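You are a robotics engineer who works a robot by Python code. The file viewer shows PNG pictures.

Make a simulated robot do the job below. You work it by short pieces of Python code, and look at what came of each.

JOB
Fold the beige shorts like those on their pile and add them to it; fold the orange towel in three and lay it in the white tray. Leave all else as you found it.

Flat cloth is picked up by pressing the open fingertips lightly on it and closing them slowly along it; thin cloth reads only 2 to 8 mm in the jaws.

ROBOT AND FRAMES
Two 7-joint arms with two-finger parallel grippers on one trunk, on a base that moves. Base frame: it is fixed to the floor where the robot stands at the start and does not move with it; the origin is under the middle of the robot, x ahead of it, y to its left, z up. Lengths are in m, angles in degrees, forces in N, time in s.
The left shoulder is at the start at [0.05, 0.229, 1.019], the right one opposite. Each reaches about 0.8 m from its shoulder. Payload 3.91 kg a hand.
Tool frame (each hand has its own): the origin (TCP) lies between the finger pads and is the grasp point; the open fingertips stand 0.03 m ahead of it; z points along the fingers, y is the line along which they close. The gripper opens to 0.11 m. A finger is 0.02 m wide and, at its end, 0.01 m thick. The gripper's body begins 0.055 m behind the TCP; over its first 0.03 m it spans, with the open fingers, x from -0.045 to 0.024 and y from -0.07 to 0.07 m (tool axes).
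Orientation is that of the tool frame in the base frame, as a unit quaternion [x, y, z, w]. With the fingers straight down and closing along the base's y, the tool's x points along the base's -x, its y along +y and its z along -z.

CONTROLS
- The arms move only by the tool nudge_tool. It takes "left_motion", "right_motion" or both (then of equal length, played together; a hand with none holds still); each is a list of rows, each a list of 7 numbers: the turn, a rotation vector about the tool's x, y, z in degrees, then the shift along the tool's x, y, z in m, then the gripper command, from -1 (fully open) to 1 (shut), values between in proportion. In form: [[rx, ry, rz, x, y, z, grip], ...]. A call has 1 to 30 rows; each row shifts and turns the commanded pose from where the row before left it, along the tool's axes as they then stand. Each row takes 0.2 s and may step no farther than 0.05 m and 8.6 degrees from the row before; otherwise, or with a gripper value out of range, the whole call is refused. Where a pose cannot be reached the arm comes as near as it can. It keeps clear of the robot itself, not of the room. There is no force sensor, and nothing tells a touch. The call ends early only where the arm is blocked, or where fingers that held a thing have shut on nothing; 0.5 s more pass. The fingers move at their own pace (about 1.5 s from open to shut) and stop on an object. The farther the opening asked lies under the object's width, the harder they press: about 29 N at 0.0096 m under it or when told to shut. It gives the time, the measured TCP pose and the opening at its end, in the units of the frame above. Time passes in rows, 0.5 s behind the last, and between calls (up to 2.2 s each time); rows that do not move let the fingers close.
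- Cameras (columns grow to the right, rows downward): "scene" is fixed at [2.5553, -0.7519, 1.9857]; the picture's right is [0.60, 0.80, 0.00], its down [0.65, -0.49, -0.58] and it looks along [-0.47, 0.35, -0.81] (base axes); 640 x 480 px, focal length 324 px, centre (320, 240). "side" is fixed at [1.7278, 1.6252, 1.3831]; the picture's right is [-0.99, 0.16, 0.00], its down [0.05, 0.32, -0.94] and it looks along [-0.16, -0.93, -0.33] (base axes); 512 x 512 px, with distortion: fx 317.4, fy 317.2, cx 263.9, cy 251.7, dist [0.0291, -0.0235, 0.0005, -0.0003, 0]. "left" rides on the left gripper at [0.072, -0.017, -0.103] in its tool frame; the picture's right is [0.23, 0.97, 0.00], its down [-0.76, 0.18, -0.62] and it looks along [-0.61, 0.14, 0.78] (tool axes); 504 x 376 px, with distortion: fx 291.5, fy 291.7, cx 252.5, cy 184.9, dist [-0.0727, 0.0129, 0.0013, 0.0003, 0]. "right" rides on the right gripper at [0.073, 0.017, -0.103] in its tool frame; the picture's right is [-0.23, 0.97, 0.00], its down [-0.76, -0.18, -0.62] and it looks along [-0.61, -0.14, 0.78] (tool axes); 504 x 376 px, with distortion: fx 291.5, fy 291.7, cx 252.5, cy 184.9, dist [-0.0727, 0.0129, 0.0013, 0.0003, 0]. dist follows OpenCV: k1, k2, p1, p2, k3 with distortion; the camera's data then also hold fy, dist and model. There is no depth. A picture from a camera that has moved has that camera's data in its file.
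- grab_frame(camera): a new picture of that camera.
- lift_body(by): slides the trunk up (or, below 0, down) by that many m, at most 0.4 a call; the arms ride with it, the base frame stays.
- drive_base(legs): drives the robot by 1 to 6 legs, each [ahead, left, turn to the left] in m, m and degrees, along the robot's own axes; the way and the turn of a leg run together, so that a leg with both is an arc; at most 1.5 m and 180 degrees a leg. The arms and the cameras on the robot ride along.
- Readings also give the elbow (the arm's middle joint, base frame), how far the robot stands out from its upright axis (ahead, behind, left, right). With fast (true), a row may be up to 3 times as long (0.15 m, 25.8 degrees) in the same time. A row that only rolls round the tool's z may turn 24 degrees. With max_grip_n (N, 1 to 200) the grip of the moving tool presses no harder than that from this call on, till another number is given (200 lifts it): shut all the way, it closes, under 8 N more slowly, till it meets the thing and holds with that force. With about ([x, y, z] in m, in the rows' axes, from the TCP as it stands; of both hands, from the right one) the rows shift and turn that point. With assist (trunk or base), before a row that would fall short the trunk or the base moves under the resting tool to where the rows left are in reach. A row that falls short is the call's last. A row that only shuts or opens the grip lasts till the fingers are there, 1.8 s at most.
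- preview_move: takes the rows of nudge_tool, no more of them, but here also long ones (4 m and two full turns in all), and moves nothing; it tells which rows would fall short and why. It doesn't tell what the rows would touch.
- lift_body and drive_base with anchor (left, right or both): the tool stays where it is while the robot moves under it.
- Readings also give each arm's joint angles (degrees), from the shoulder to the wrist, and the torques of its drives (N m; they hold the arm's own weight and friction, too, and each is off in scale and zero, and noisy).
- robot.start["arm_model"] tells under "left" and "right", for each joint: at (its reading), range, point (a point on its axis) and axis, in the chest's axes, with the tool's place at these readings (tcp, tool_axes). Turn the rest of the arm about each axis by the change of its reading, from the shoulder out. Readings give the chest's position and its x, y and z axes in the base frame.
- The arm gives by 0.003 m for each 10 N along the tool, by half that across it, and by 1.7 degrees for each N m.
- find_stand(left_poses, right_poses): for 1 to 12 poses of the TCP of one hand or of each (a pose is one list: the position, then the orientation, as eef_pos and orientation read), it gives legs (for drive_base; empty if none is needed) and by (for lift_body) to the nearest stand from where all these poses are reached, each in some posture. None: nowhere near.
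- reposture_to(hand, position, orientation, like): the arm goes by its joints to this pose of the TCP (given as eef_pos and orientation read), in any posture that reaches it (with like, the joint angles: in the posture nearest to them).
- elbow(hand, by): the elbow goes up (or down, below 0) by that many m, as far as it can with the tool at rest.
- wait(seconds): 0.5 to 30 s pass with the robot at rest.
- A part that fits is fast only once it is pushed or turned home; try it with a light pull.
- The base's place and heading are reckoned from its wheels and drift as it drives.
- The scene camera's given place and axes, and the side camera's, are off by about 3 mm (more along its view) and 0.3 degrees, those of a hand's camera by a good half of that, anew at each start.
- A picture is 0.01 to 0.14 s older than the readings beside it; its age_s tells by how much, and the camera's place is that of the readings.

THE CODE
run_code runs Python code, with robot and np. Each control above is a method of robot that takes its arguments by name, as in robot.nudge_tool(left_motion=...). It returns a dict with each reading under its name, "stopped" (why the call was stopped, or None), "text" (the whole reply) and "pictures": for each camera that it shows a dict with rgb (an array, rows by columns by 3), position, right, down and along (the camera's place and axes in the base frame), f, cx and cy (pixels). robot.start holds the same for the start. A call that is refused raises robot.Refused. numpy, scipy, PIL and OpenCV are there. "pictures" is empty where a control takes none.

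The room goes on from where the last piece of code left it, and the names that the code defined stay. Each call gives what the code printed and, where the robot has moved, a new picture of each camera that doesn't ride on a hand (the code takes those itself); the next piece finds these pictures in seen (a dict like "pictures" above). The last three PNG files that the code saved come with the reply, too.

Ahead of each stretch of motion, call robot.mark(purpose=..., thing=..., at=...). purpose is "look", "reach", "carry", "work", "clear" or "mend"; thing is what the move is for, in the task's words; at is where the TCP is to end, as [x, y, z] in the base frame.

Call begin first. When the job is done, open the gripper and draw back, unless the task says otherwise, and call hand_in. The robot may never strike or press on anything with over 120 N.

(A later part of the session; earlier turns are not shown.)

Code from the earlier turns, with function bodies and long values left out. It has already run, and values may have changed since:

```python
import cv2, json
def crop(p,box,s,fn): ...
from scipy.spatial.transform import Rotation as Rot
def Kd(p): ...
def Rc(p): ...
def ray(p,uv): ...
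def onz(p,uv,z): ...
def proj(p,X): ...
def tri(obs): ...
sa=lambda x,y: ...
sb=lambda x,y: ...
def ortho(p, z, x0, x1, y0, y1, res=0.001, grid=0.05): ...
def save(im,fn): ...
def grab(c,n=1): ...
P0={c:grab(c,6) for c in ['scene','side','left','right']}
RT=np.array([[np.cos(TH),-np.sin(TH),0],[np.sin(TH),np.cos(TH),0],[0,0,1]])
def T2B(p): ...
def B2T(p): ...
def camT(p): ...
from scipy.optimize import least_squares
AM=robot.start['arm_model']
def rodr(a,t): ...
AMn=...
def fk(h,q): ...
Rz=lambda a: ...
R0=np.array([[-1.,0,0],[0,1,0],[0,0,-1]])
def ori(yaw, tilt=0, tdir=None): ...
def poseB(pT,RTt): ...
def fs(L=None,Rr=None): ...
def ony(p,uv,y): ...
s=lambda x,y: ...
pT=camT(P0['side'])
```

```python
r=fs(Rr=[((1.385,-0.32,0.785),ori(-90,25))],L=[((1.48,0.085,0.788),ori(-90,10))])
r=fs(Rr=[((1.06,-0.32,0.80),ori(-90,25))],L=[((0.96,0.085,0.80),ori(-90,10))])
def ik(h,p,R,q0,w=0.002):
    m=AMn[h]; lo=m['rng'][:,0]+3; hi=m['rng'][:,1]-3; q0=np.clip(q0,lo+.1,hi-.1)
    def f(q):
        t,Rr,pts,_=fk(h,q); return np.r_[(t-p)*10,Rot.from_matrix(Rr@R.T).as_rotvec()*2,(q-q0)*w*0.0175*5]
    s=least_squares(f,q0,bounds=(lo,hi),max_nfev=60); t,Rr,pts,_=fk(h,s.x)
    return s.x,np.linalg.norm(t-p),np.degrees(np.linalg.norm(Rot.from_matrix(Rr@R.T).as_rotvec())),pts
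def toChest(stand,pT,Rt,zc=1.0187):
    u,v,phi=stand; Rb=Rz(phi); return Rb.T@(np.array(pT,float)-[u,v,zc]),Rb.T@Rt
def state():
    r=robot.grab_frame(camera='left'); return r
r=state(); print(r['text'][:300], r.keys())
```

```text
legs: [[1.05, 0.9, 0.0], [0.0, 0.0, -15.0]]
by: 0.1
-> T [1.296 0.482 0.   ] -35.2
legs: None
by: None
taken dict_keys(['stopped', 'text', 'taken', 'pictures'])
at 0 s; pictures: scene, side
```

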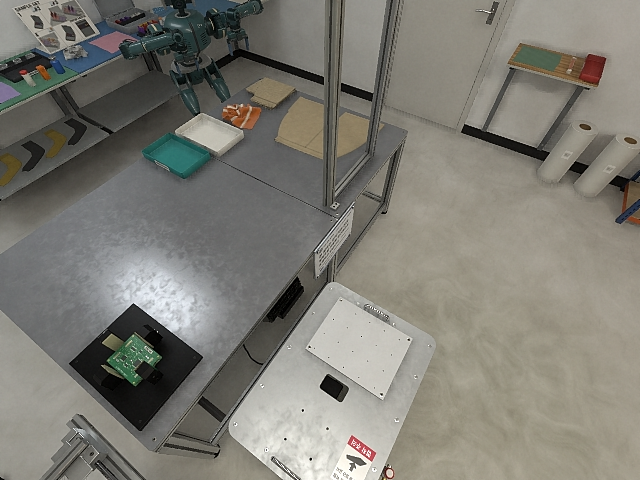

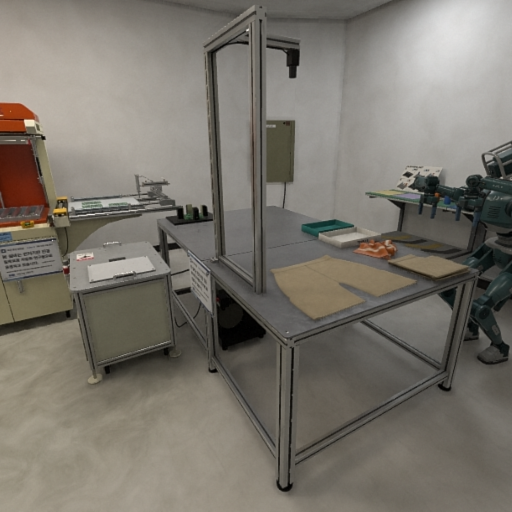

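```python
LAST=dict(robot.start)
def cur(h,r=None):
    r=r or LAST
    return np.array(r[h+'_eef_pos'],float),Rot.from_quat(r[h+'_orientation']).as_matrix()
def mkrows(p0,Ra,poses):
    rows=[];p,R=p0,Ra
    for (p1,R1,g) in poses:
        rows.append([float(x) for x in list(Rot.from_matrix(R.T@R1).as_rotvec(degrees=True))+list(R.T@(p1-p))+[g]]); p,R=p1,R1
    return rows
def chest_now():
    return np.array(LAST['chest position'],float),np.array(LAST['chest axes'],float).T
def vprev(stand,L=None,Rr=None,zc=1.0187,show=True):
    c,Rcn=chest_now(); kw={}
    for h,ps in (('left',L),('right',Rr)):
        if ps:
            out=[]
            for a in ps:
                st=a[2] if len(a)>2 else stand
                p,R=toChest(st,a[0],a[1],zc); out.append((c+Rcn@p,Rcn@R,-1))
            kw[h+'_motion']=mkrows(*cur(h),out)
    r=robot.preview_move(**kw)
    if show: print(stand,r['text'])
    return r
S1=(1.25,0.485,-45)
r=vprev(S1,L=[((1.48,0.085,0.788),ori(-90,10))],Rr=[((1.385,-0.32,0.785),ori(-90,30))]); print(r.keys())
for S2 in [(1.04,0.485,-45),(1.0,0.485,-45),(0.95,0.485,-45),(1.0,0.485,-55)]:
    r=vprev(S2,L=[((0.96,0.085,0.80),ori(-90,10))],Rr=[((1.06,-0.32,0.80),ori(-90,30))])
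```

```text
(1.25, 0.485, -45) every row is in reach
dict_keys(['stopped', 'text', 'every row is in reach', 'pictures'])
(1.04, 0.485, -45) left hand would fall short: row 1 (row 1: joint 2 at its end (1 is at the shoulder); short by 0.134 m and 11.0 degrees; no clear posture reaches the last pose from here; it does with the base -0.141 m ahead and -0.141 to the left and the trunk moved by 0.15; with assist the robot looks for a place from which the rows are in reach)
(1.0, 0.485, -45) left hand would fall short: row 1 (row 1: joint 2 at its end (1 is at the shoulder); short by 0.096 m and 8.0 degrees; no clear posture reaches the last pose from here; it does with the base 0.0 m ahead and -0.1 to the left; it does with the tool turned by [-30.0, 0.0, -4.0] degrees about the base axes; with assist the robot looks for a place from which the rows are in reach)
(0.95, 0.485, -45) left hand would fall short: row 1 (row 1: joint 2 at its end (1 is at the shoulder); short by 0.051 m and 4.0 degrees; no clear posture reaches the last pose from here; it does with the base 0.0 m ahead and -0.1 to the left; it does with the tool turned by [-15.0, 0.0, -2.0] degrees about the base axes; with assist the robot looks for a place from which the rows are in reach)
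(1.0, 0.485, -55) left hand would fall short: row 1 (row 1: joint 2 at its end (1 is at the shoulder); short by 0.038 m and 3.0 degrees; no clear posture reaches the last pose from here; it does with the base 0.0 m ahead and -0.1 to the left; it does with the tool turned by [-12.0, 8.0, -3.0] degrees about the base axes; with assist the robot looks for a place from which the rows are in reach)
at 0 s; pictures: scene, side
```

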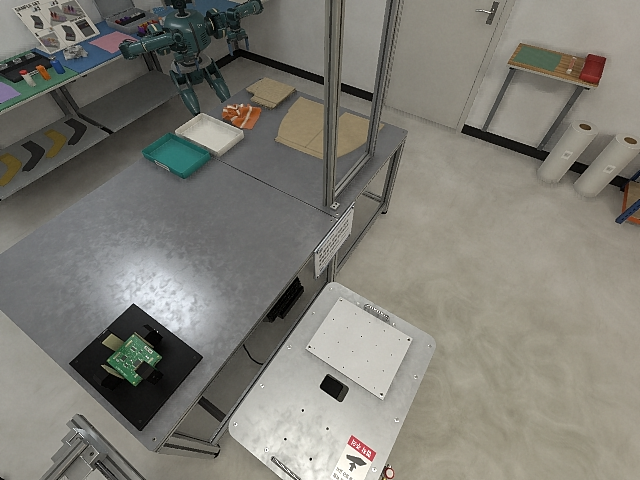

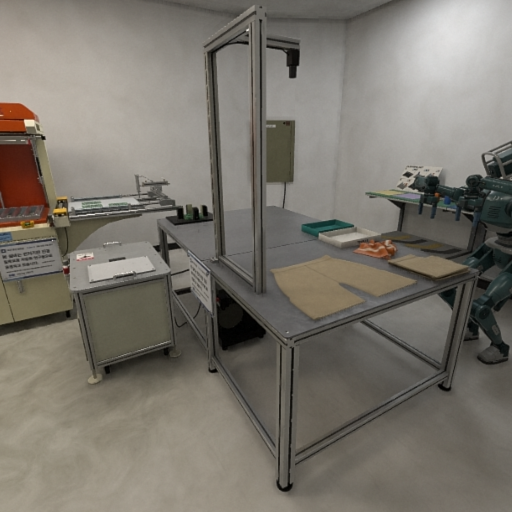

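```python
def odomT(r=None):
    r=r or LAST; x,y,a=r['robot x, y, heading']; p=B2T([x,y,0]); return np.array([p[0],p[1],a-20.4])
def legto(s0,s1):
    d=Rz(s0[2]).T@np.array([s1[0]-s0[0],s1[1]-s0[1],0]); t=s1[2]-s0[2]
    if abs(t)>1e-3:
        h=np.radians(t)/2; d=Rz(-t/2)@d*(h/np.sin(h))
    return [float(d[0]),float(d[1]),float(t)]
def upd(r,show=True):
    global LAST
    LAST=r
    if show:
        print('t',r['time'],'stopped',r['stopped'],'base T',odomT().round(3),'chest z',r['chest position'][2])
        for h in ['left','right']:
            print(' ',h,B2T(r[h+'_eef_pos']).round(4),'w',r[h+'_gripper_width'],'q',r[h+'_joint angles'],'tau',r[h+'_joint torques'])
    return r
def markT(purpose,thing,pT): robot.mark(purpose=purpose,thing=thing,at=[float(x) for x in T2B(pT)])
leg=legto(odomT(),(0.31,0.53,-60)); print(leg)
markT('reach','beige shorts',(1.48,0.085,0.79))
r=upd(robot.drive_base(legs=[leg])); print(r['text'])
P1={c:grab(c,2) for c in ['left','right']}
save(np.hstack([P1['left']['rgb'],P1['right']['rgb']]),'a.png')
save(ortho(camT(P1['left']),0.778,0.4,1.1,-0.3,0.3,0.0007,0.05),'b.png')
```

```text
[-0.10709402985125671, 0.618797717657934, -39.8]
t 5.7 stopped None base T [  0.317   0.535 -60.3  ] chest z 1.0187
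  left [0.6831 0.2686 0.9909] w 0.11 q [120.8, 45.7, -98.5, 105.8, 114.5, -97.4, 60.4] tau [10.93, -2.94, 5.77, -1.4, 0.12, -0.05, 0.08]
  right [0.3537 0.1166 0.952 ] w 0.11 q [108.0, 47.6, -87.1, 116.0, -72.0, 98.9, -109.4] tau [10.34, -0.23, 5.4, -1.01, 0.16, -0.01, -0.06]
time: 5.7
left_eef_pos: [0.5466, 0.4899, 0.9909]
left_orientation: [0.34, 0.941, -0.001, -0.002]
left_gripper_width: 0.11
left_joint angles: [120.8, 45.7, -98.5, 105.8, 114.5, -97.4, 60.4]
left_joint torques: [10.93, -2.94, 5.77, -1.4, 0.12, -0.05, 0.08]
left_elbow: [0.581, 0.785, 1.134]
right_eef_pos: [0.2909, 0.2326, 0.952]
right_orientation: [0.345, 0.939, -0.001, 0.002]
right_gripper_width: 0.11
right_joint angles: [108.0, 47.6, -87.1, 116.0, -72.0, 98.9, -109.4]
right_joint torques: [10.34, -0.23, 5.4, -1.01, 0.16, -0.01, -0.06]
right_elbow: [0.0251, 0.1, 1.089]
trunk travel left (down, up): [-0.239, 0.264]
robot x, y, heading: [0.1104, 0.6115, -39.9]
stands out: [0.46, 0.3, 0.5, 0.5]
chest position: [0.1091, 0.6099, 1.0187]
chest axes: [[0.7672, -0.6414, -0.0003], [0.6414, 0.7672, -0.0006], [0.0006, 0.0003, 1.0]]
at 6 s; pictures: scene, side, a.png, b.png
```

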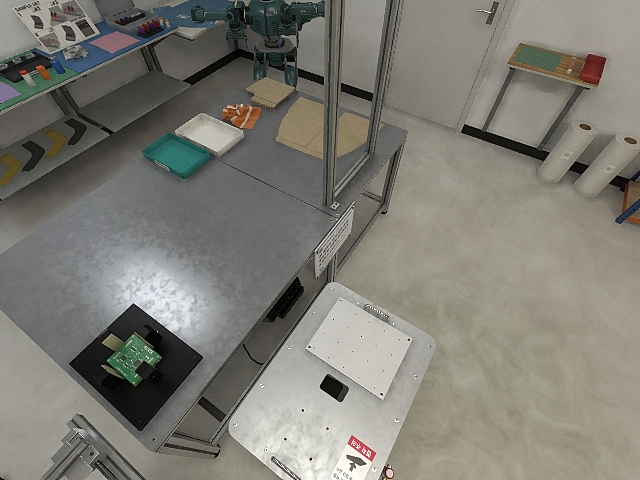

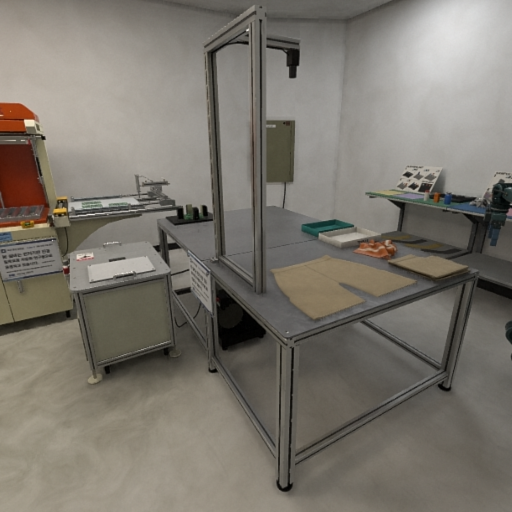

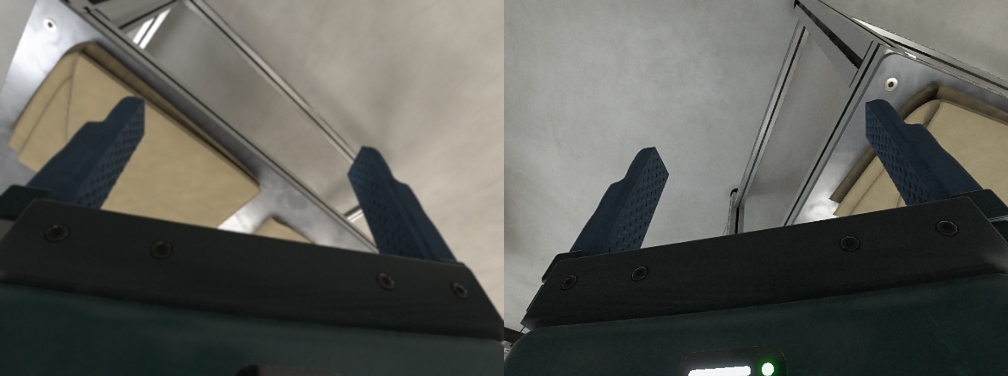

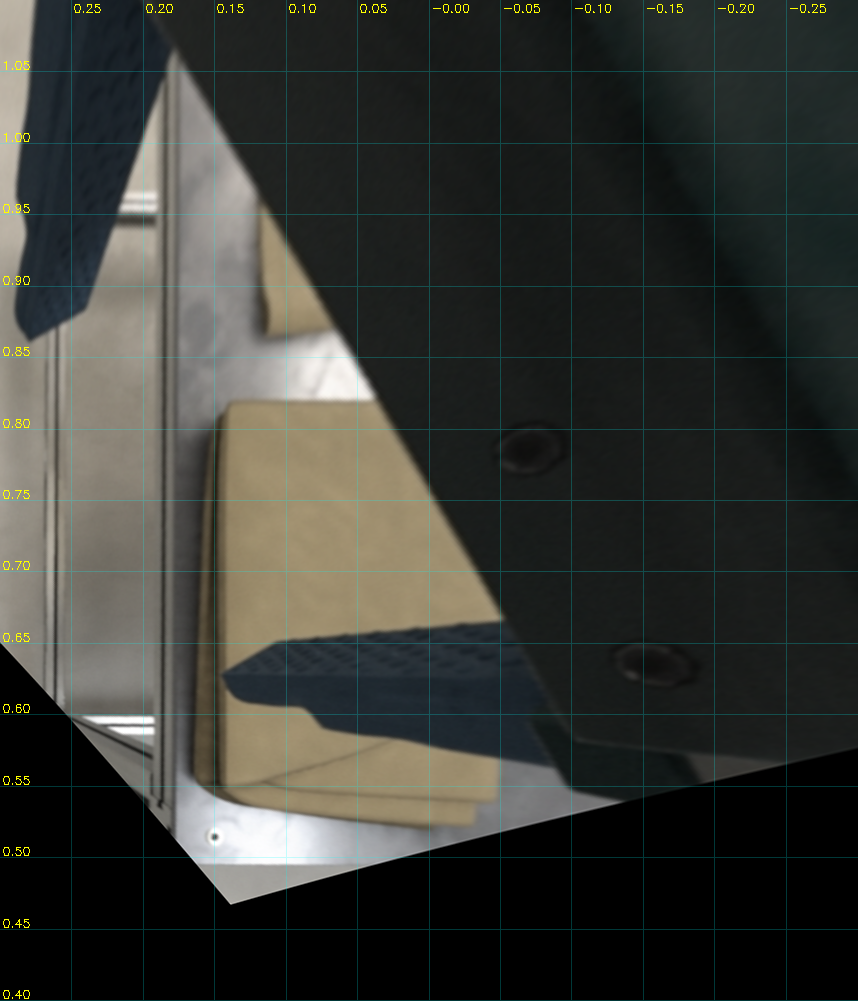

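```python
def blob(p,uv,r=4):
    g=p['rgb'].astype(float).mean(2); x,y=int(round(uv[0])),int(round(uv[1])); w=g[y-r:y+r+1,x-r:x+r+1]
    k=np.clip((np.median(w)+w.min())/2-w,0,None); Y,X=np.mgrid[y-r:y+r+1,x-r:x+r+1]; return (k*X).sum()/k.sum(),(k*Y).sum()/k.sum()
a=blob(P1['left'],(50,24),3); b=blob(P1['right'],(388,84),3); c=blob(P0['left'],(345,76),3); print(a,b,c)
X,e=tri([(camT(P1['left']),a),(camT(P1['right']),b)]); print(X,e)
print('start',onz(camT(P0['left']),c,X[2]))
print(tri([(camT(P1['left']),a),(camT(P1['right']),b),(camT(P0['left']),c)]))
ims=[ortho(camT(p),0.752,0.45,0.9,-0.15,0.25,0.0008,0.05) for p in (P0['left'],P1['left'],P1['right'])]
save(np.hstack(ims),'a.png')
ims=[ortho(camT(p),0.780,0.45,0.9,-0.15,0.25,0.0008,0.05) for p in (P0['left'],P1['left'],P1['right'])]
save(np.hstack(ims),'b.png')
ims=[ortho(camT(p),0.780,0.45,0.9,-0.15,0.25,0.0008,0.05) for p in (P0['scene'],P0['side'])]
save(np.hstack(ims),'c.png')
```

```text
(np.float64(49.69119170984457), np.float64(24.444559585492232)) (np.float64(386.5891089108911), np.float64(84.22459614382491)) (np.float64(344.7884481558803), np.float64(75.45093945720251))
[0.50264578 0.12881418 0.74500016] [0.003, 0.003]
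start [0.50197442 0.13707775 0.74500016]
(array([0.50158917, 0.13213528, 0.74935211]), [0.0026, 0.0052, 0.0039])
at 6 s; pictures: a.png, b.png, c.png
```

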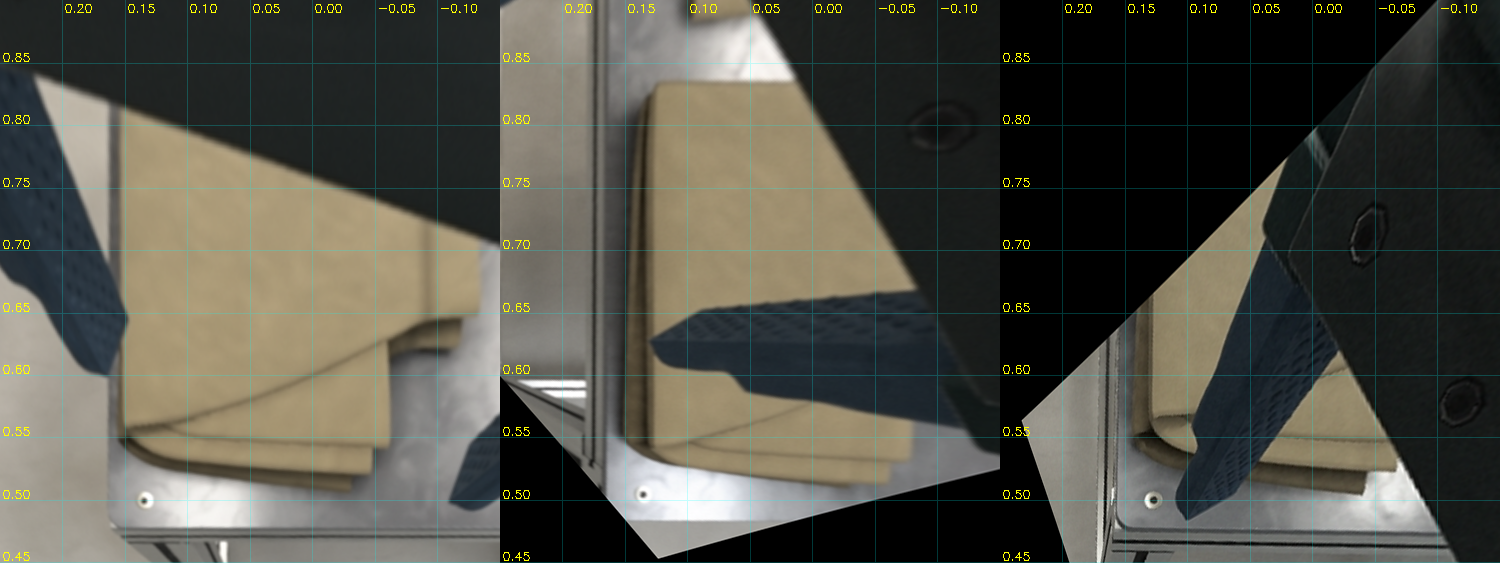

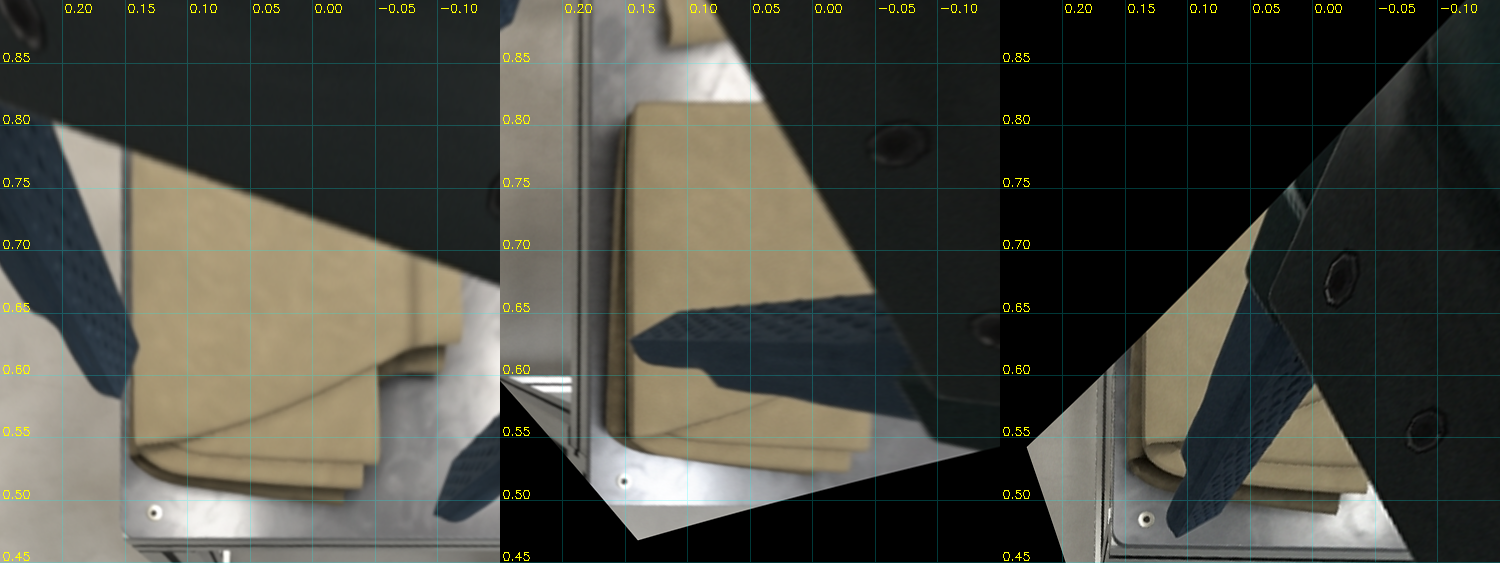

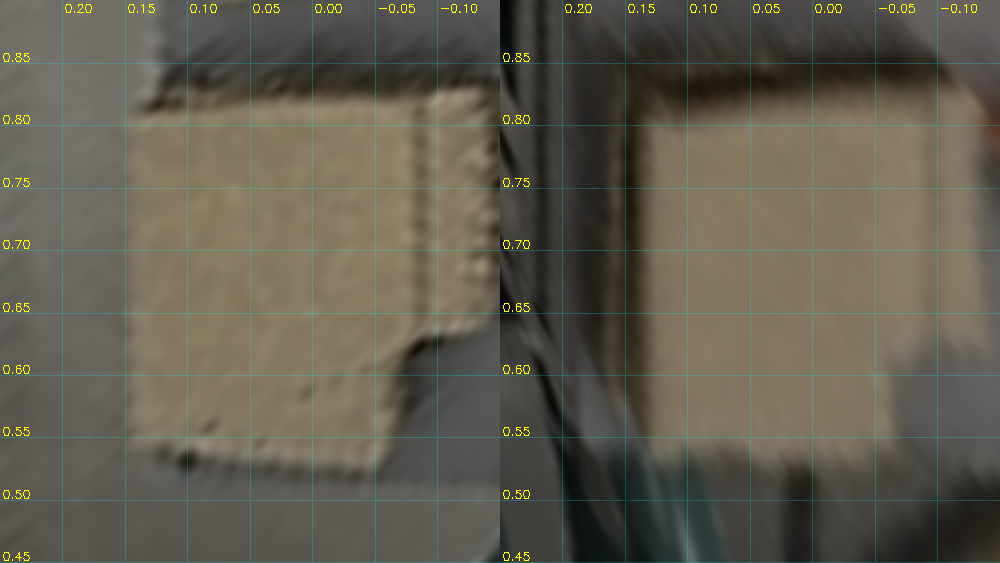

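```python
ZT=0.752
def tcp(tip,R): return np.array(tip,float)-0.03*R[:,2]
def ok(r): return bool(r.get('every row is in reach'))
def lean(yaw,a,b):
    # a: tilt about the closing axis (fingers toward heading yaw); b: tilt of the fingers toward yaw+90
    return rodr(Rz(yaw+90)@np.array([0,-1.,0]),np.radians(b))@ori(yaw,a)
for zc in (1.0187,0.96):
  for phi in (-50,-58):
    for u1 in (1.2,1.24,1.28):
        out=[]
        for a in (20,25,30,35):
            R=ori(-90,a); out.append(ok(vprev((u1,0.485,phi),Rr=[(tcp((1.385,-0.335,ZT),R),R)],zc=zc,show=False)))
        R=ori(-90,0); print('S1',zc,phi,u1,out,ok(vprev((u1,0.485,phi),L=[(tcp((1.485,0.09,ZT),R),R)],zc=zc,show=False)))
    for u2 in (0.86,0.9,0.94,0.98):
        out=[];o2=[]
        for a,b in ((25,10),(30,15),(35,20)):
            R=lean(-90,a,b); out.append(ok(vprev((u2,0.485,phi),Rr=[(tcp((1.06,-0.335,ZT+.01),R),R)],zc=zc,show=False)))
        for a,b in ((0,0),(20,0),(30,0),(30,10)):
            R=lean(-90,a,b); o2.append(ok(vprev((u2,0.485,phi),L=[(tcp((0.96,0.09,ZT+.01),R),R)],zc=zc,show=False)))
        print('S2',zc,phi,u2,out,o2)
```

```text
S1 1.0187 -50 1.2 [False, False, False, False] False
S1 1.0187 -50 1.24 [False, False, False, False] False
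S1 1.0187 -50 1.28 [False, False, False, False] False
S2 1.0187 -50 0.86 [False, False, False] [False, False, False, False]
S2 1.0187 -50 0.9 [False, False, False] [False, False, False, False]
S2 1.0187 -50 0.94 [False, False, False] [False, False, False, False]
S2 1.0187 -50 0.98 [False, False, False] [False, False, False, False]
S1 1.0187 -58 1.2 [False, False, False, False] False
S1 1.0187 -58 1.24 [False, False, False, False] False
S1 1.0187 -58 1.28 [False, False, False, False] False
S2 1.0187 -58 0.86 [False, False, False] [False, False, False, False]
S2 1.0187 -58 0.9 [False, False, False] [False, False, False, False]
S2 1.0187 -58 0.94 [False, False, False] [False, False, False, False]
S2 1.0187 -58 0.98 [False, False, False] [False, False, False, False]
S1 0.96 -50 1.2 [False, False, False, False] False
S1 0.96 -50 1.24 [False, False, False, False] False
S1 0.96 -50 1.28 [False, False, False, False] False
S2 0.96 -50 0.86 [False, False, False] [False, False, False, False]
S2 0.96 -50 0.9 [False, False, False] [False, False, False, False]
S2 0.96 -50 0.94 [False, False, False] [False, False, False, False]
S2 0.96 -50 0.98 [False, False, False] [False, False, False, False]
S1 0.96 -58 1.2 [False, False, False, False] False
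S1 0.96 -58 1.24 [False, False, False, False] False
S1 0.96 -58 1.28 [False, False, False, False] False
S2 0.96 -58 0.86 [False, False, False] [False, False, False, False]
S2 0.96 -58 0.9 [False, False, False] [False, False, False, False]
S2 0.96 -58 0.94 [False, False, False] [False, False, False, False]
S2 0.96 -58 0.98 [False, False, False] [False, False, False, False]
at 6 s; pictures: scene, side
```

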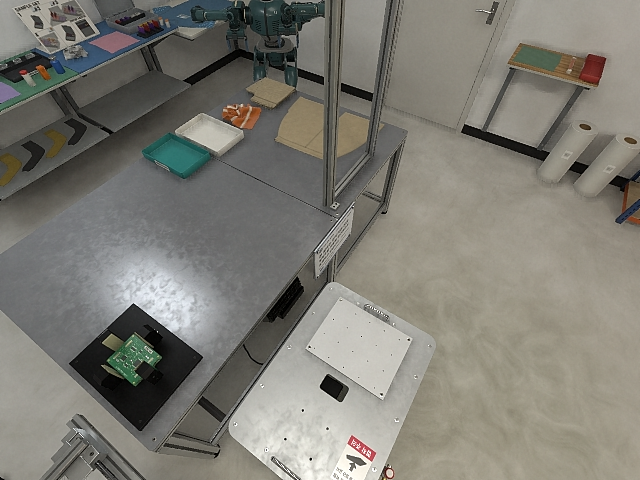

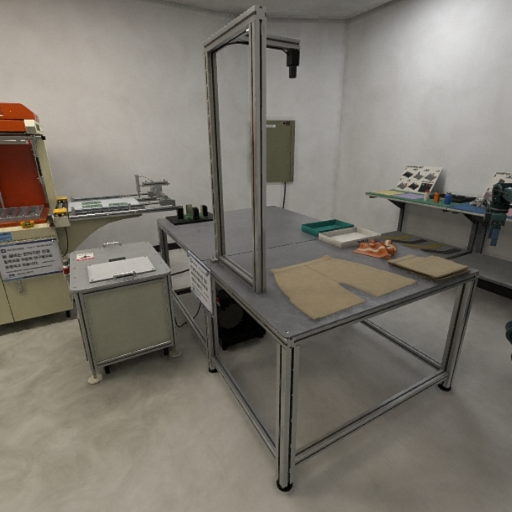

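```python
def ok(r): return 'every row is in reach' in r['text']
r=vprev((1.25,0.485,-45),L=[((1.48,0.085,0.788),ori(-90,10))]); print({k:v for k,v in r.items() if k!='pictures'})
for zc in (1.0187,0.96):
  for phi in (-50,-58):
    for u1 in (1.2,1.24,1.28):
        out=[]
        for a in (20,25,30,35):
            R=ori(-90,a); out.append(int(ok(vprev((u1,0.485,phi),Rr=[(tcp((1.385,-0.335,ZT),R),R)],zc=zc,show=False))))
        R=ori(-90,0); print('S1',zc,phi,u1,out,ok(vprev((u1,0.485,phi),L=[(tcp((1.485,0.09,ZT),R),R)],zc=zc,show=False)))
    for u2 in (0.86,0.9,0.94,0.98):
        out=[];o2=[]
        for a,b in ((25,10),(30,15),(35,20)):
            R=lean(-90,a,b); out.append(int(ok(vprev((u2,0.485,phi),Rr=[(tcp((1.06,-0.335,ZT+.01),R),R)],zc=zc,show=False))))
        for a,b in ((0,0),(20,0),(30,0),(30,10)):
            R=lean(-90,a,b); o2.append(int(ok(vprev((u2,0.485,phi),L=[(tcp((0.96,0.09,ZT+.01),R),R)],zc=zc,show=False))))
        print('S2',zc,phi,u2,out,o2)
```

```text
(1.25, 0.485, -45) left hand would fall short: row 1 (row 1: the arm would meet the other arm; short by 0.033 m and 4.0 degrees; the last pose is in reach with the trunk moved by 0.1 m; with assist the robot looks for a place from which the rows are in reach)
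{'stopped': None, 'text': 'left hand would fall short: row 1 (row 1: the arm would meet the other arm; short by 0.033 m and 4.0 degrees; the last pose is in reach with the trunk moved by 0.1 m; with assist the robot looks for a place from which the rows are in reach)', 'left hand would fall short': 'row 1 (row 1: the arm would meet the other arm; short by 0.033 m and 4.0 degrees; the last pose is in reach with the trunk moved by 0.1 m; with assist the robot looks for a place from which the rows are in reach)'}
S1 1.0187 -50 1.2 [0, 0, 0, 1] True
S1 1.0187 -50 1.24 [0, 0, 1, 1] True
S1 1.0187 -50 1.28 [0, 1, 1, 1] True
S2 1.0187 -50 0.86 [0, 1, 1] [0, 1, 1, 1]
S2 1.0187 -50 0.9 [1, 1, 1] [0, 1, 1, 1]
S2 1.0187 -50 0.94 [1, 1, 1] [0, 1, 1, 1]
S2 1.0187 -50 0.98 [1, 1, 1] [0, 0, 0, 0]
S1 1.0187 -58 1.2 [0, 0, 0, 0] True
S1 1.0187 -58 1.24 [0, 0, 0, 0] True
S1 1.0187 -58 1.28 [0, 0, 0, 1] True
S2 1.0187 -58 0.86 [0, 0, 0] [0, 1, 1, 1]
S2 1.0187 -58 0.9 [0, 0, 1] [0, 1, 1, 1]
S2 1.0187 -58 0.94 [0, 1, 1] [0, 1, 1, 1]
S2 1.0187 -58 0.98 [1, 1, 1] [0, 1, 1, 1]
S1 0.96 -50 1.2 [0, 0, 0, 1] True
S1 0.96 -50 1.24 [0, 1, 1, 1] True
S1 0.96 -50 1.28 [1, 1, 1, 1] False
S2 0.96 -50 0.86 [0, 1, 1] [0, 0, 1, 1]
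S2 0.96 -50 0.9 [1, 1, 1] [0, 0, 1, 1]
S2 0.96 -50 0.94 [1, 1, 1] [0, 0, 1, 0]
S2 0.96 -50 0.98 [1, 1, 1] [0, 0, 0, 0]
S1 0.96 -58 1.2 [0, 0, 0, 0] True
S1 0.96 -58 1.24 [0, 0, 0, 0] True
S1 0.96 -58 1.28 [0, 0, 1, 1] True
S2 0.96 -58 0.86 [0, 0, 1] [0, 0, 1, 1]
S2 0.96 -58 0.9 [0, 1, 1] [0, 0, 1, 1]
S2 0.96 -58 0.94 [0, 1, 1] [0, 0, 1, 1]
S2 0.96 -58 0.98 [1, 1, 1] [0, 0, 1, 0]
at 6 s; pictures: scene, side
```

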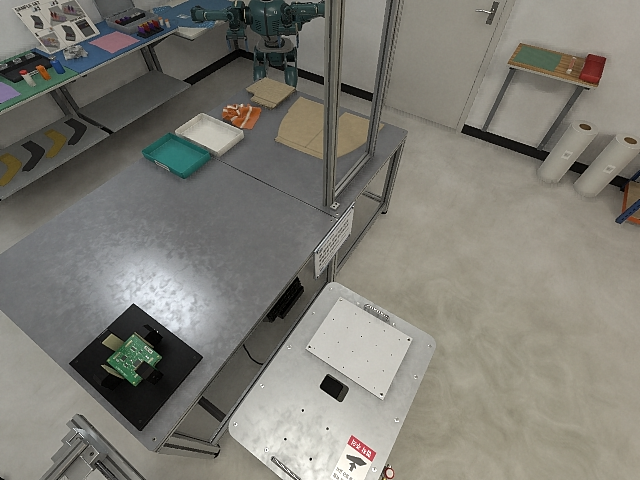

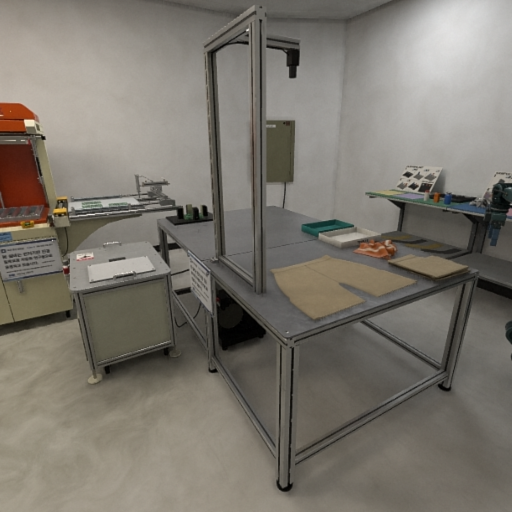

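```python
S1=(1.26,0.49,-51)
leg=legto(odomT(),S1); print(leg)
markT('reach','beige shorts',(1.48,0.085,0.79))
r=upd(robot.drive_base(legs=[leg]))
P2={c:grab(c,2) for c in ['left','right']}
save(np.hstack([P2['left']['rgb'],P2['right']['rgb']]),'a.png')
save(np.hstack([ortho(camT(P2[c]),0.753,1.05,1.75,-0.25,0.3,0.0008,0.05) for c in ('left','right')]),'b.png')
```

```text
[0.5697962028262362, 0.7544795572438661, 9.299999999999997]
t 12.8 stopped None base T [  1.267   0.483 -52.3  ] chest z 1.0186
  left [1.6662 0.2729 0.9912] w 0.11 q [120.8, 45.7, -98.5, 105.8, 114.5, -97.4, 60.4] tau [10.69, -2.61, 5.98, -1.89, 0.03, -0.11, 0.1]
  right [1.3613 0.077  0.9523] w 0.11 q [108.0, 47.6, -87.1, 116.0, -72.0, 98.9, -109.4] tau [10.32, 0.03, 5.05, -1.06, 0.12, -0.13, -0.08]
at 13 s; pictures: scene, side, a.png, b.png
```

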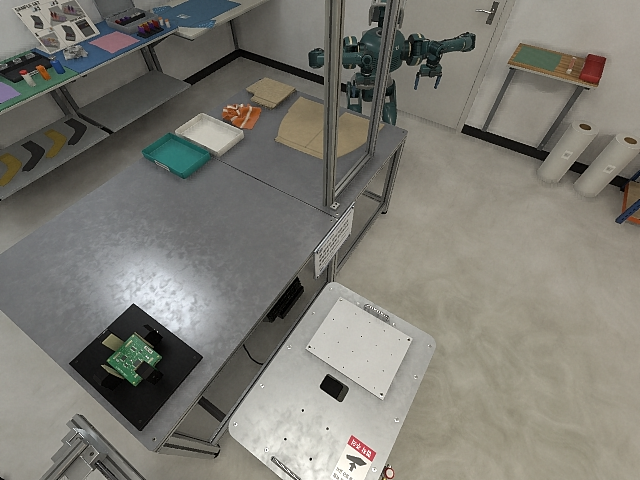

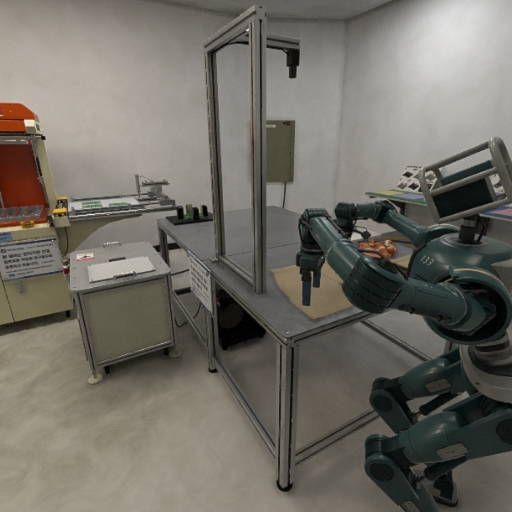

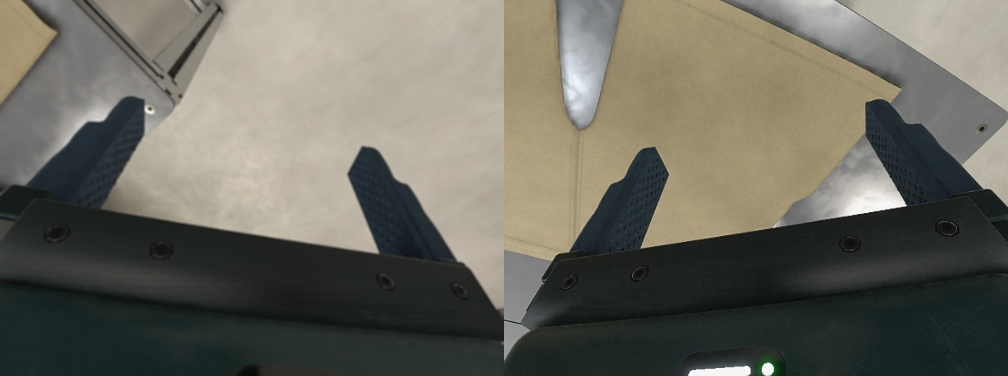

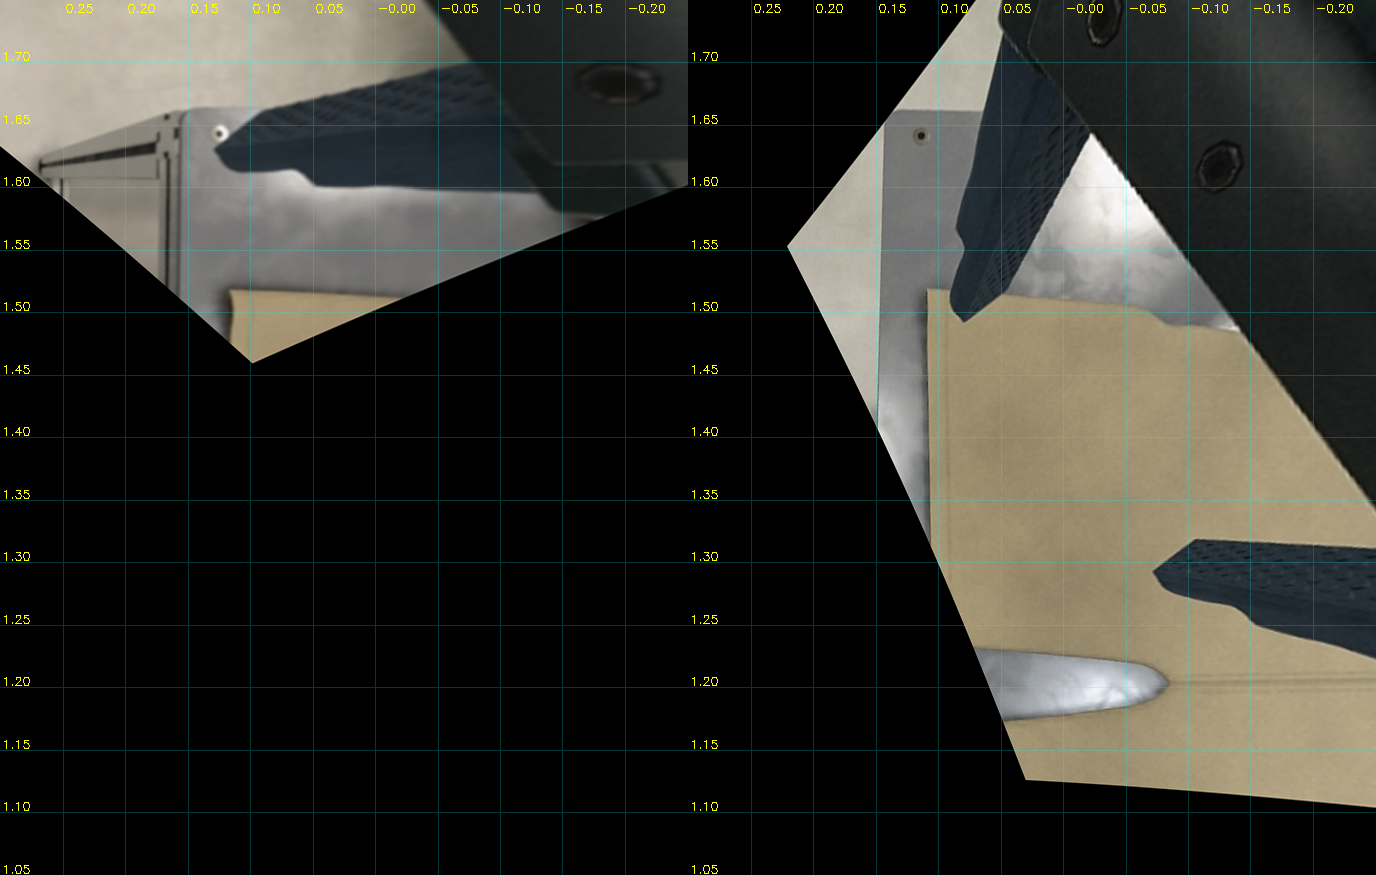

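```python
from scipy.interpolate import CubicSpline, PchipInterpolator
from scipy.spatial.transform import Slerp
a=blob(P2['left'],(150,108),3); b=blob(P2['right'],(478,128),3)
print(tri([(camT(P2['left']),a),(camT(P2['right']),b)]),tri([(camT(P2['left']),(57,33)),(camT(P2['right']),(397,88))]))
def curT(h):
    p,R=cur(h); return B2T(p),RT.T@R
G={'left':-1.0,'right':-1.0}
CMD={}
def sync():
    for h in ('left','right'): CMD[h]=curT(h)
sync()
gw=lambda w: float(np.clip(1-w/0.055,-1,1))
def spline(h,wps,n,ease=True,ts=None):
    # wps: (p,R,g) in table axes; smooth path from the commanded pose
    ps=np.array([CMD[h][0]]+[np.array(w[0],float) for w in wps]); Rs=[CMD[h][1]]+[w[1] for w in wps]; gs=[G[h]]+[w[2] for w in wps]
    if ts is None:
        d=[max(np.linalg.norm(ps[i+1]-ps[i]),np.linalg.norm(Rot.from_matrix(Rs[i].T@Rs[i+1]).as_rotvec())*0.3,1e-4) for i in range(len(wps))]
        ts=np.r_[0,np.cumsum(d)]/np.sum(d)
    f=PchipInterpolator(ts,ps) if len(ps)>2 else (lambda s: ps[0]+s*(ps[1]-ps[0]))
    sl=Slerp(ts,Rot.from_matrix(np.array(Rs))); out=[]
    for i in range(1,n+1):
        s=i/n
        if ease: s=0.35*s+0.65*(0.5-0.5*np.cos(np.pi*s))
        s=min(s,1.0); out.append((np.array(f(s)),sl(s).as_matrix(),float(np.interp(s,ts,gs))))
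    return out
def torows(paths):
    kw={}
    for h,ps in paths.items():
        rows=mkrows(*CMD[h],ps); kw[h+'_motion']=rows
        a=np.array(rows); ms=np.linalg.norm(a[:,3:6],axis=1).max(); mr=np.linalg.norm(a[:,:3],axis=1).max()
        if ms>0.0499 or mr>8.55: print('too long',h,ms,mr)
    return kw
def prev(paths):
    r=robot.preview_move(**torows(paths)); print('preview:',r['text']); return ok(r)
def go(paths,show=True,**k):
    r=robot.nudge_tool(**torows(paths),**k)
    for h,ps in paths.items(): CMD[h]=(ps[-1][0],ps[-1][1]); G[h]=ps[-1][2]
    upd(r,False)
    if show or r['stopped']:
        print('t',r['time'],'stopped',r['stopped'],'chest z',r['chest position'][2])
        if r['stopped']: print(r['text'])
        for h in paths:
            p,R=curT(h); print(' ',h,'tip',(p+0.03*R[:,2]).round(4),'err mm',((p-CMD[h][0])*1000).round(1),'rot',np.degrees(np.linalg.norm(Rot.from_matrix(R.T@CMD[h][1]).as_rotvec())).round(1),'w',r[h+'_gripper_width'],'q',r[h+'_joint angles'],'tau',r[h+'_joint torques'])
    return r
def W(tip,R,g): return (tcp(tip,R),R,g)
RL=ori(-90,22); RR=ori(-90,30)
pa={'left':spline('left',[W((1.50,0.14,0.90),ori(-82,18),gw(0.07)),W((1.485,0.10,0.82),RL,gw(0.05))],14),
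    'right':spline('right',[W((1.375,-0.17,0.89),ori(-80,22),gw(0.07)),W((1.382,-0.315,0.82),RR,gw(0.05))],14)}
prev(pa)
pb={'left':pa['left']+[W((1.485,0.085,0.75),RL,0)],'right':pa['right']+[W((1.382,-0.34,0.75),RR,0)]}
prev(pb)
```

```text
(array([1.64588587, 0.11652259, 0.74537244]), [0.0041, 0.0041]) (array([1.51868431, 0.11105603, 0.74956356]), [0.0024, 0.0024])
preview: every row is in reach
too long left 0.07158910531638171 4.7784738677752205
too long right 0.07433034373659252 5.622738090237915
preview: every row is in reach
at 13 s; pictures: scene, side
```

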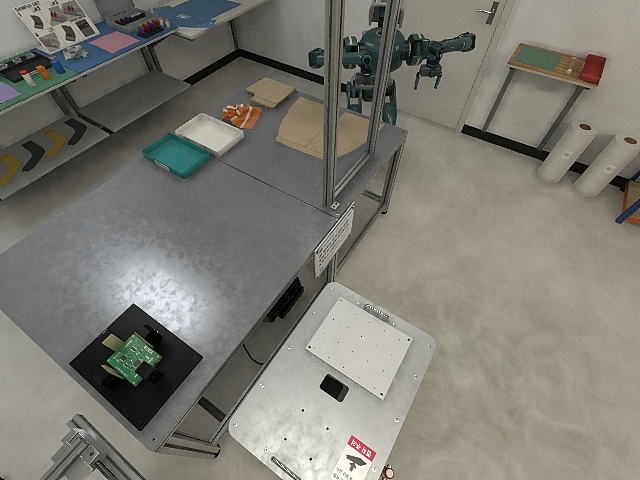

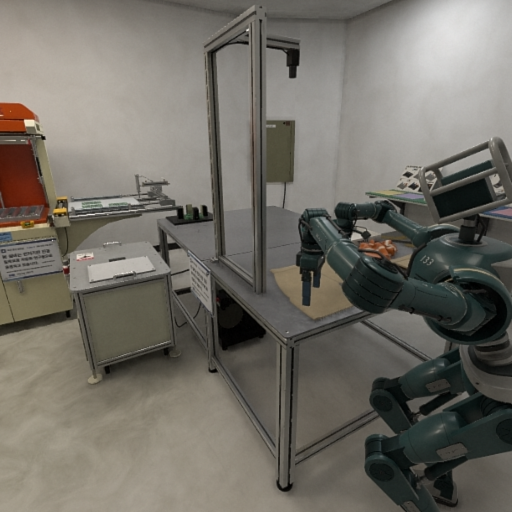

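```python
markT('reach','beige shorts',(1.385,-0.325,0.78))
r=go(pa)
P3={c:grab(c,2) for c in ['left','right']}
save(np.hstack([P3['left']['rgb'],P3['right']['rgb']]),'a.png')
save(np.hstack([ortho(camT(P3['left']),0.751,1.15,1.6,-0.25,0.17,0.0006,0.05),ortho(camT(P3['right']),0.751,1.15,1.6,-0.6,-0.25,0.0006,0.05)]),'b.png')
```

```text
t 16.2 stopped None chest z 1.0183
  left tip [1.4852 0.1    0.8194] err mm [ 0.2  0.  -0.6] rot 0.1 w 0.049 q [104.6, 13.3, -104.0, 105.2, 82.2, -63.4, 57.7] tau [12.04, 0.59, 6.83, -0.53, -0.24, 0.16, 0.13]
  right tip [ 1.3827 -0.3149  0.8191] err mm [ 0.6  0.1 -0.9] rot 0.3 w 0.0514 q [91.9, 32.8, -97.0, 46.7, -109.2, 68.7, -123.7] tau [17.17, 0.66, 4.2, -0.15, -0.33, -0.33, -0.09]
at 16 s; pictures: scene, side, a.png, b.png
```

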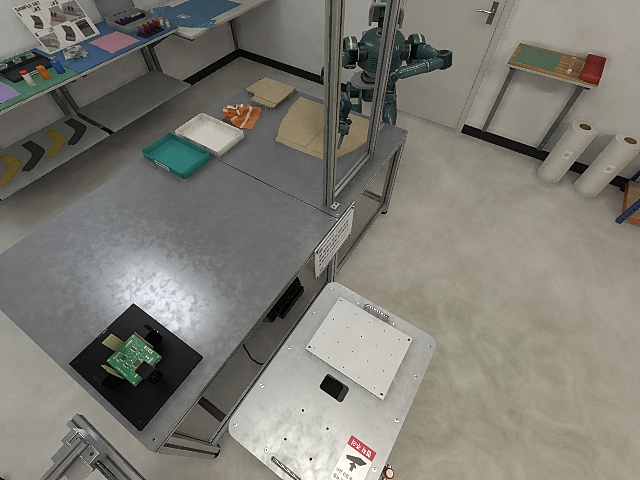

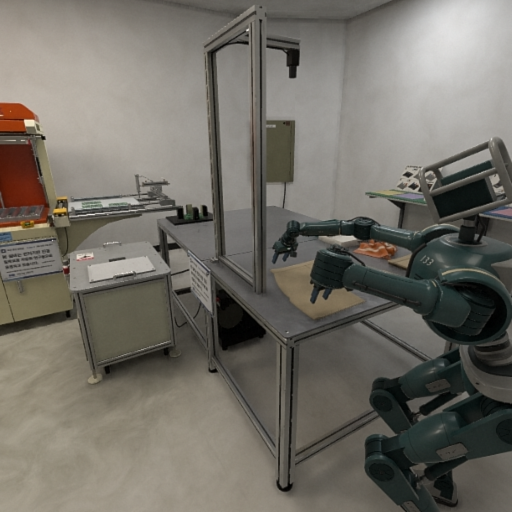

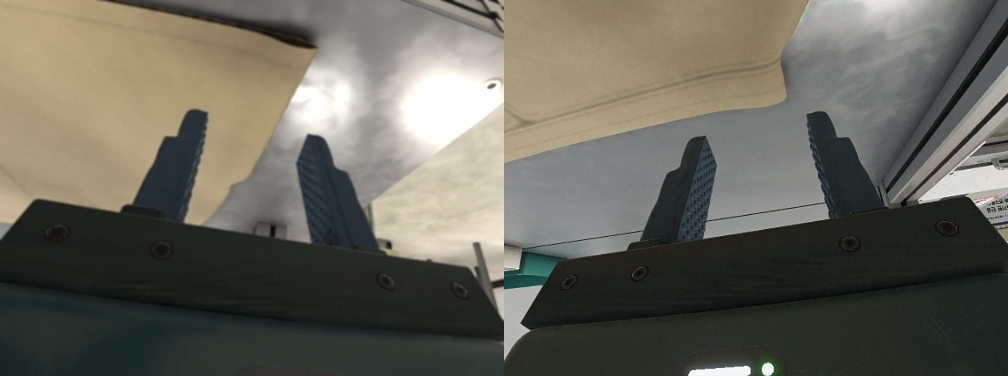

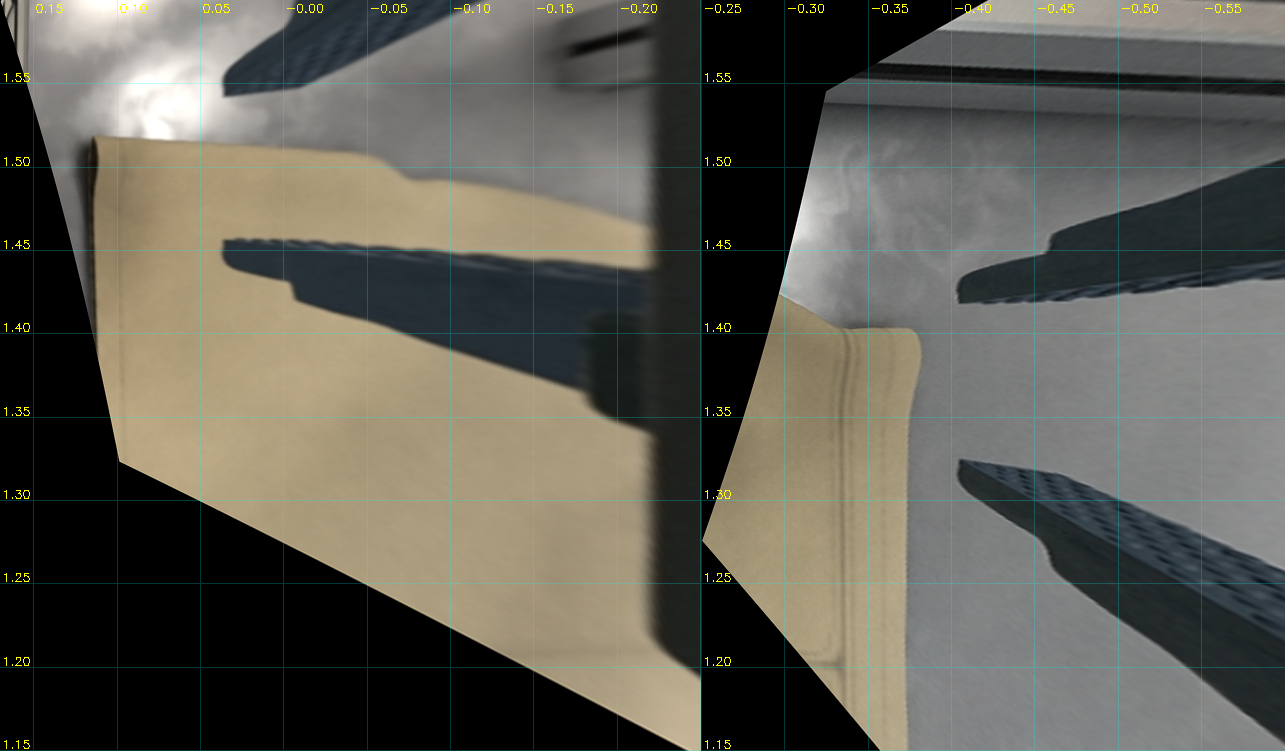

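```python
a=blob(P2['left'],(150,108),3); b=blob(P3['left'],(491,86),4); print(a,b,tri([(camT(P2['left']),a),(camT(P3['left']),b)]))
print('hem',tri([(camT(P2['left']),(57,33)),(camT(P3['left']),(317,47))]))
def tips(h,p,w,S=3,box=(150,80,380,260)):
    im=cv2.resize(p['rgb'],None,fx=S,fy=S,interpolation=cv2.INTER_CUBIC); t,R=cur(h)
    for sy in (-1,1):
        for x in (-0.01,0.01):
            for y in (w/2,w/2+0.01):
                uv=(proj(p,t+R@np.array([x,sy*y,0.03]))[0]+.5)*S; cv2.circle(im,(int(uv[0]),int(uv[1])),3,(255,0,0),-1)
    return im[box[1]*S:box[3]*S,box[0]*S:box[2]*S]
save(np.hstack([tips(h,P3[h],LAST[h+'_gripper_width']) for h in ('left','right')]),'a.png')
crop(P2['right'],(0,180,140,320),6,'b.png'); crop(P3['right'],(0,40,140,180),6,'c.png')
```

```text
(np.float64(149.48971722365036), np.float64(108.37660668380462)) (np.float64(491.3152478952292), np.float64(85.64593077642657)) (array([1.64380468, 0.1220501 , 0.74832567]), [0.0004, 0.0004])
hem (array([1.51815941, 0.11422446, 0.75059646]), [0.0001, 0.0001])
at 16 s; pictures: a.png, b.png, c.png
```

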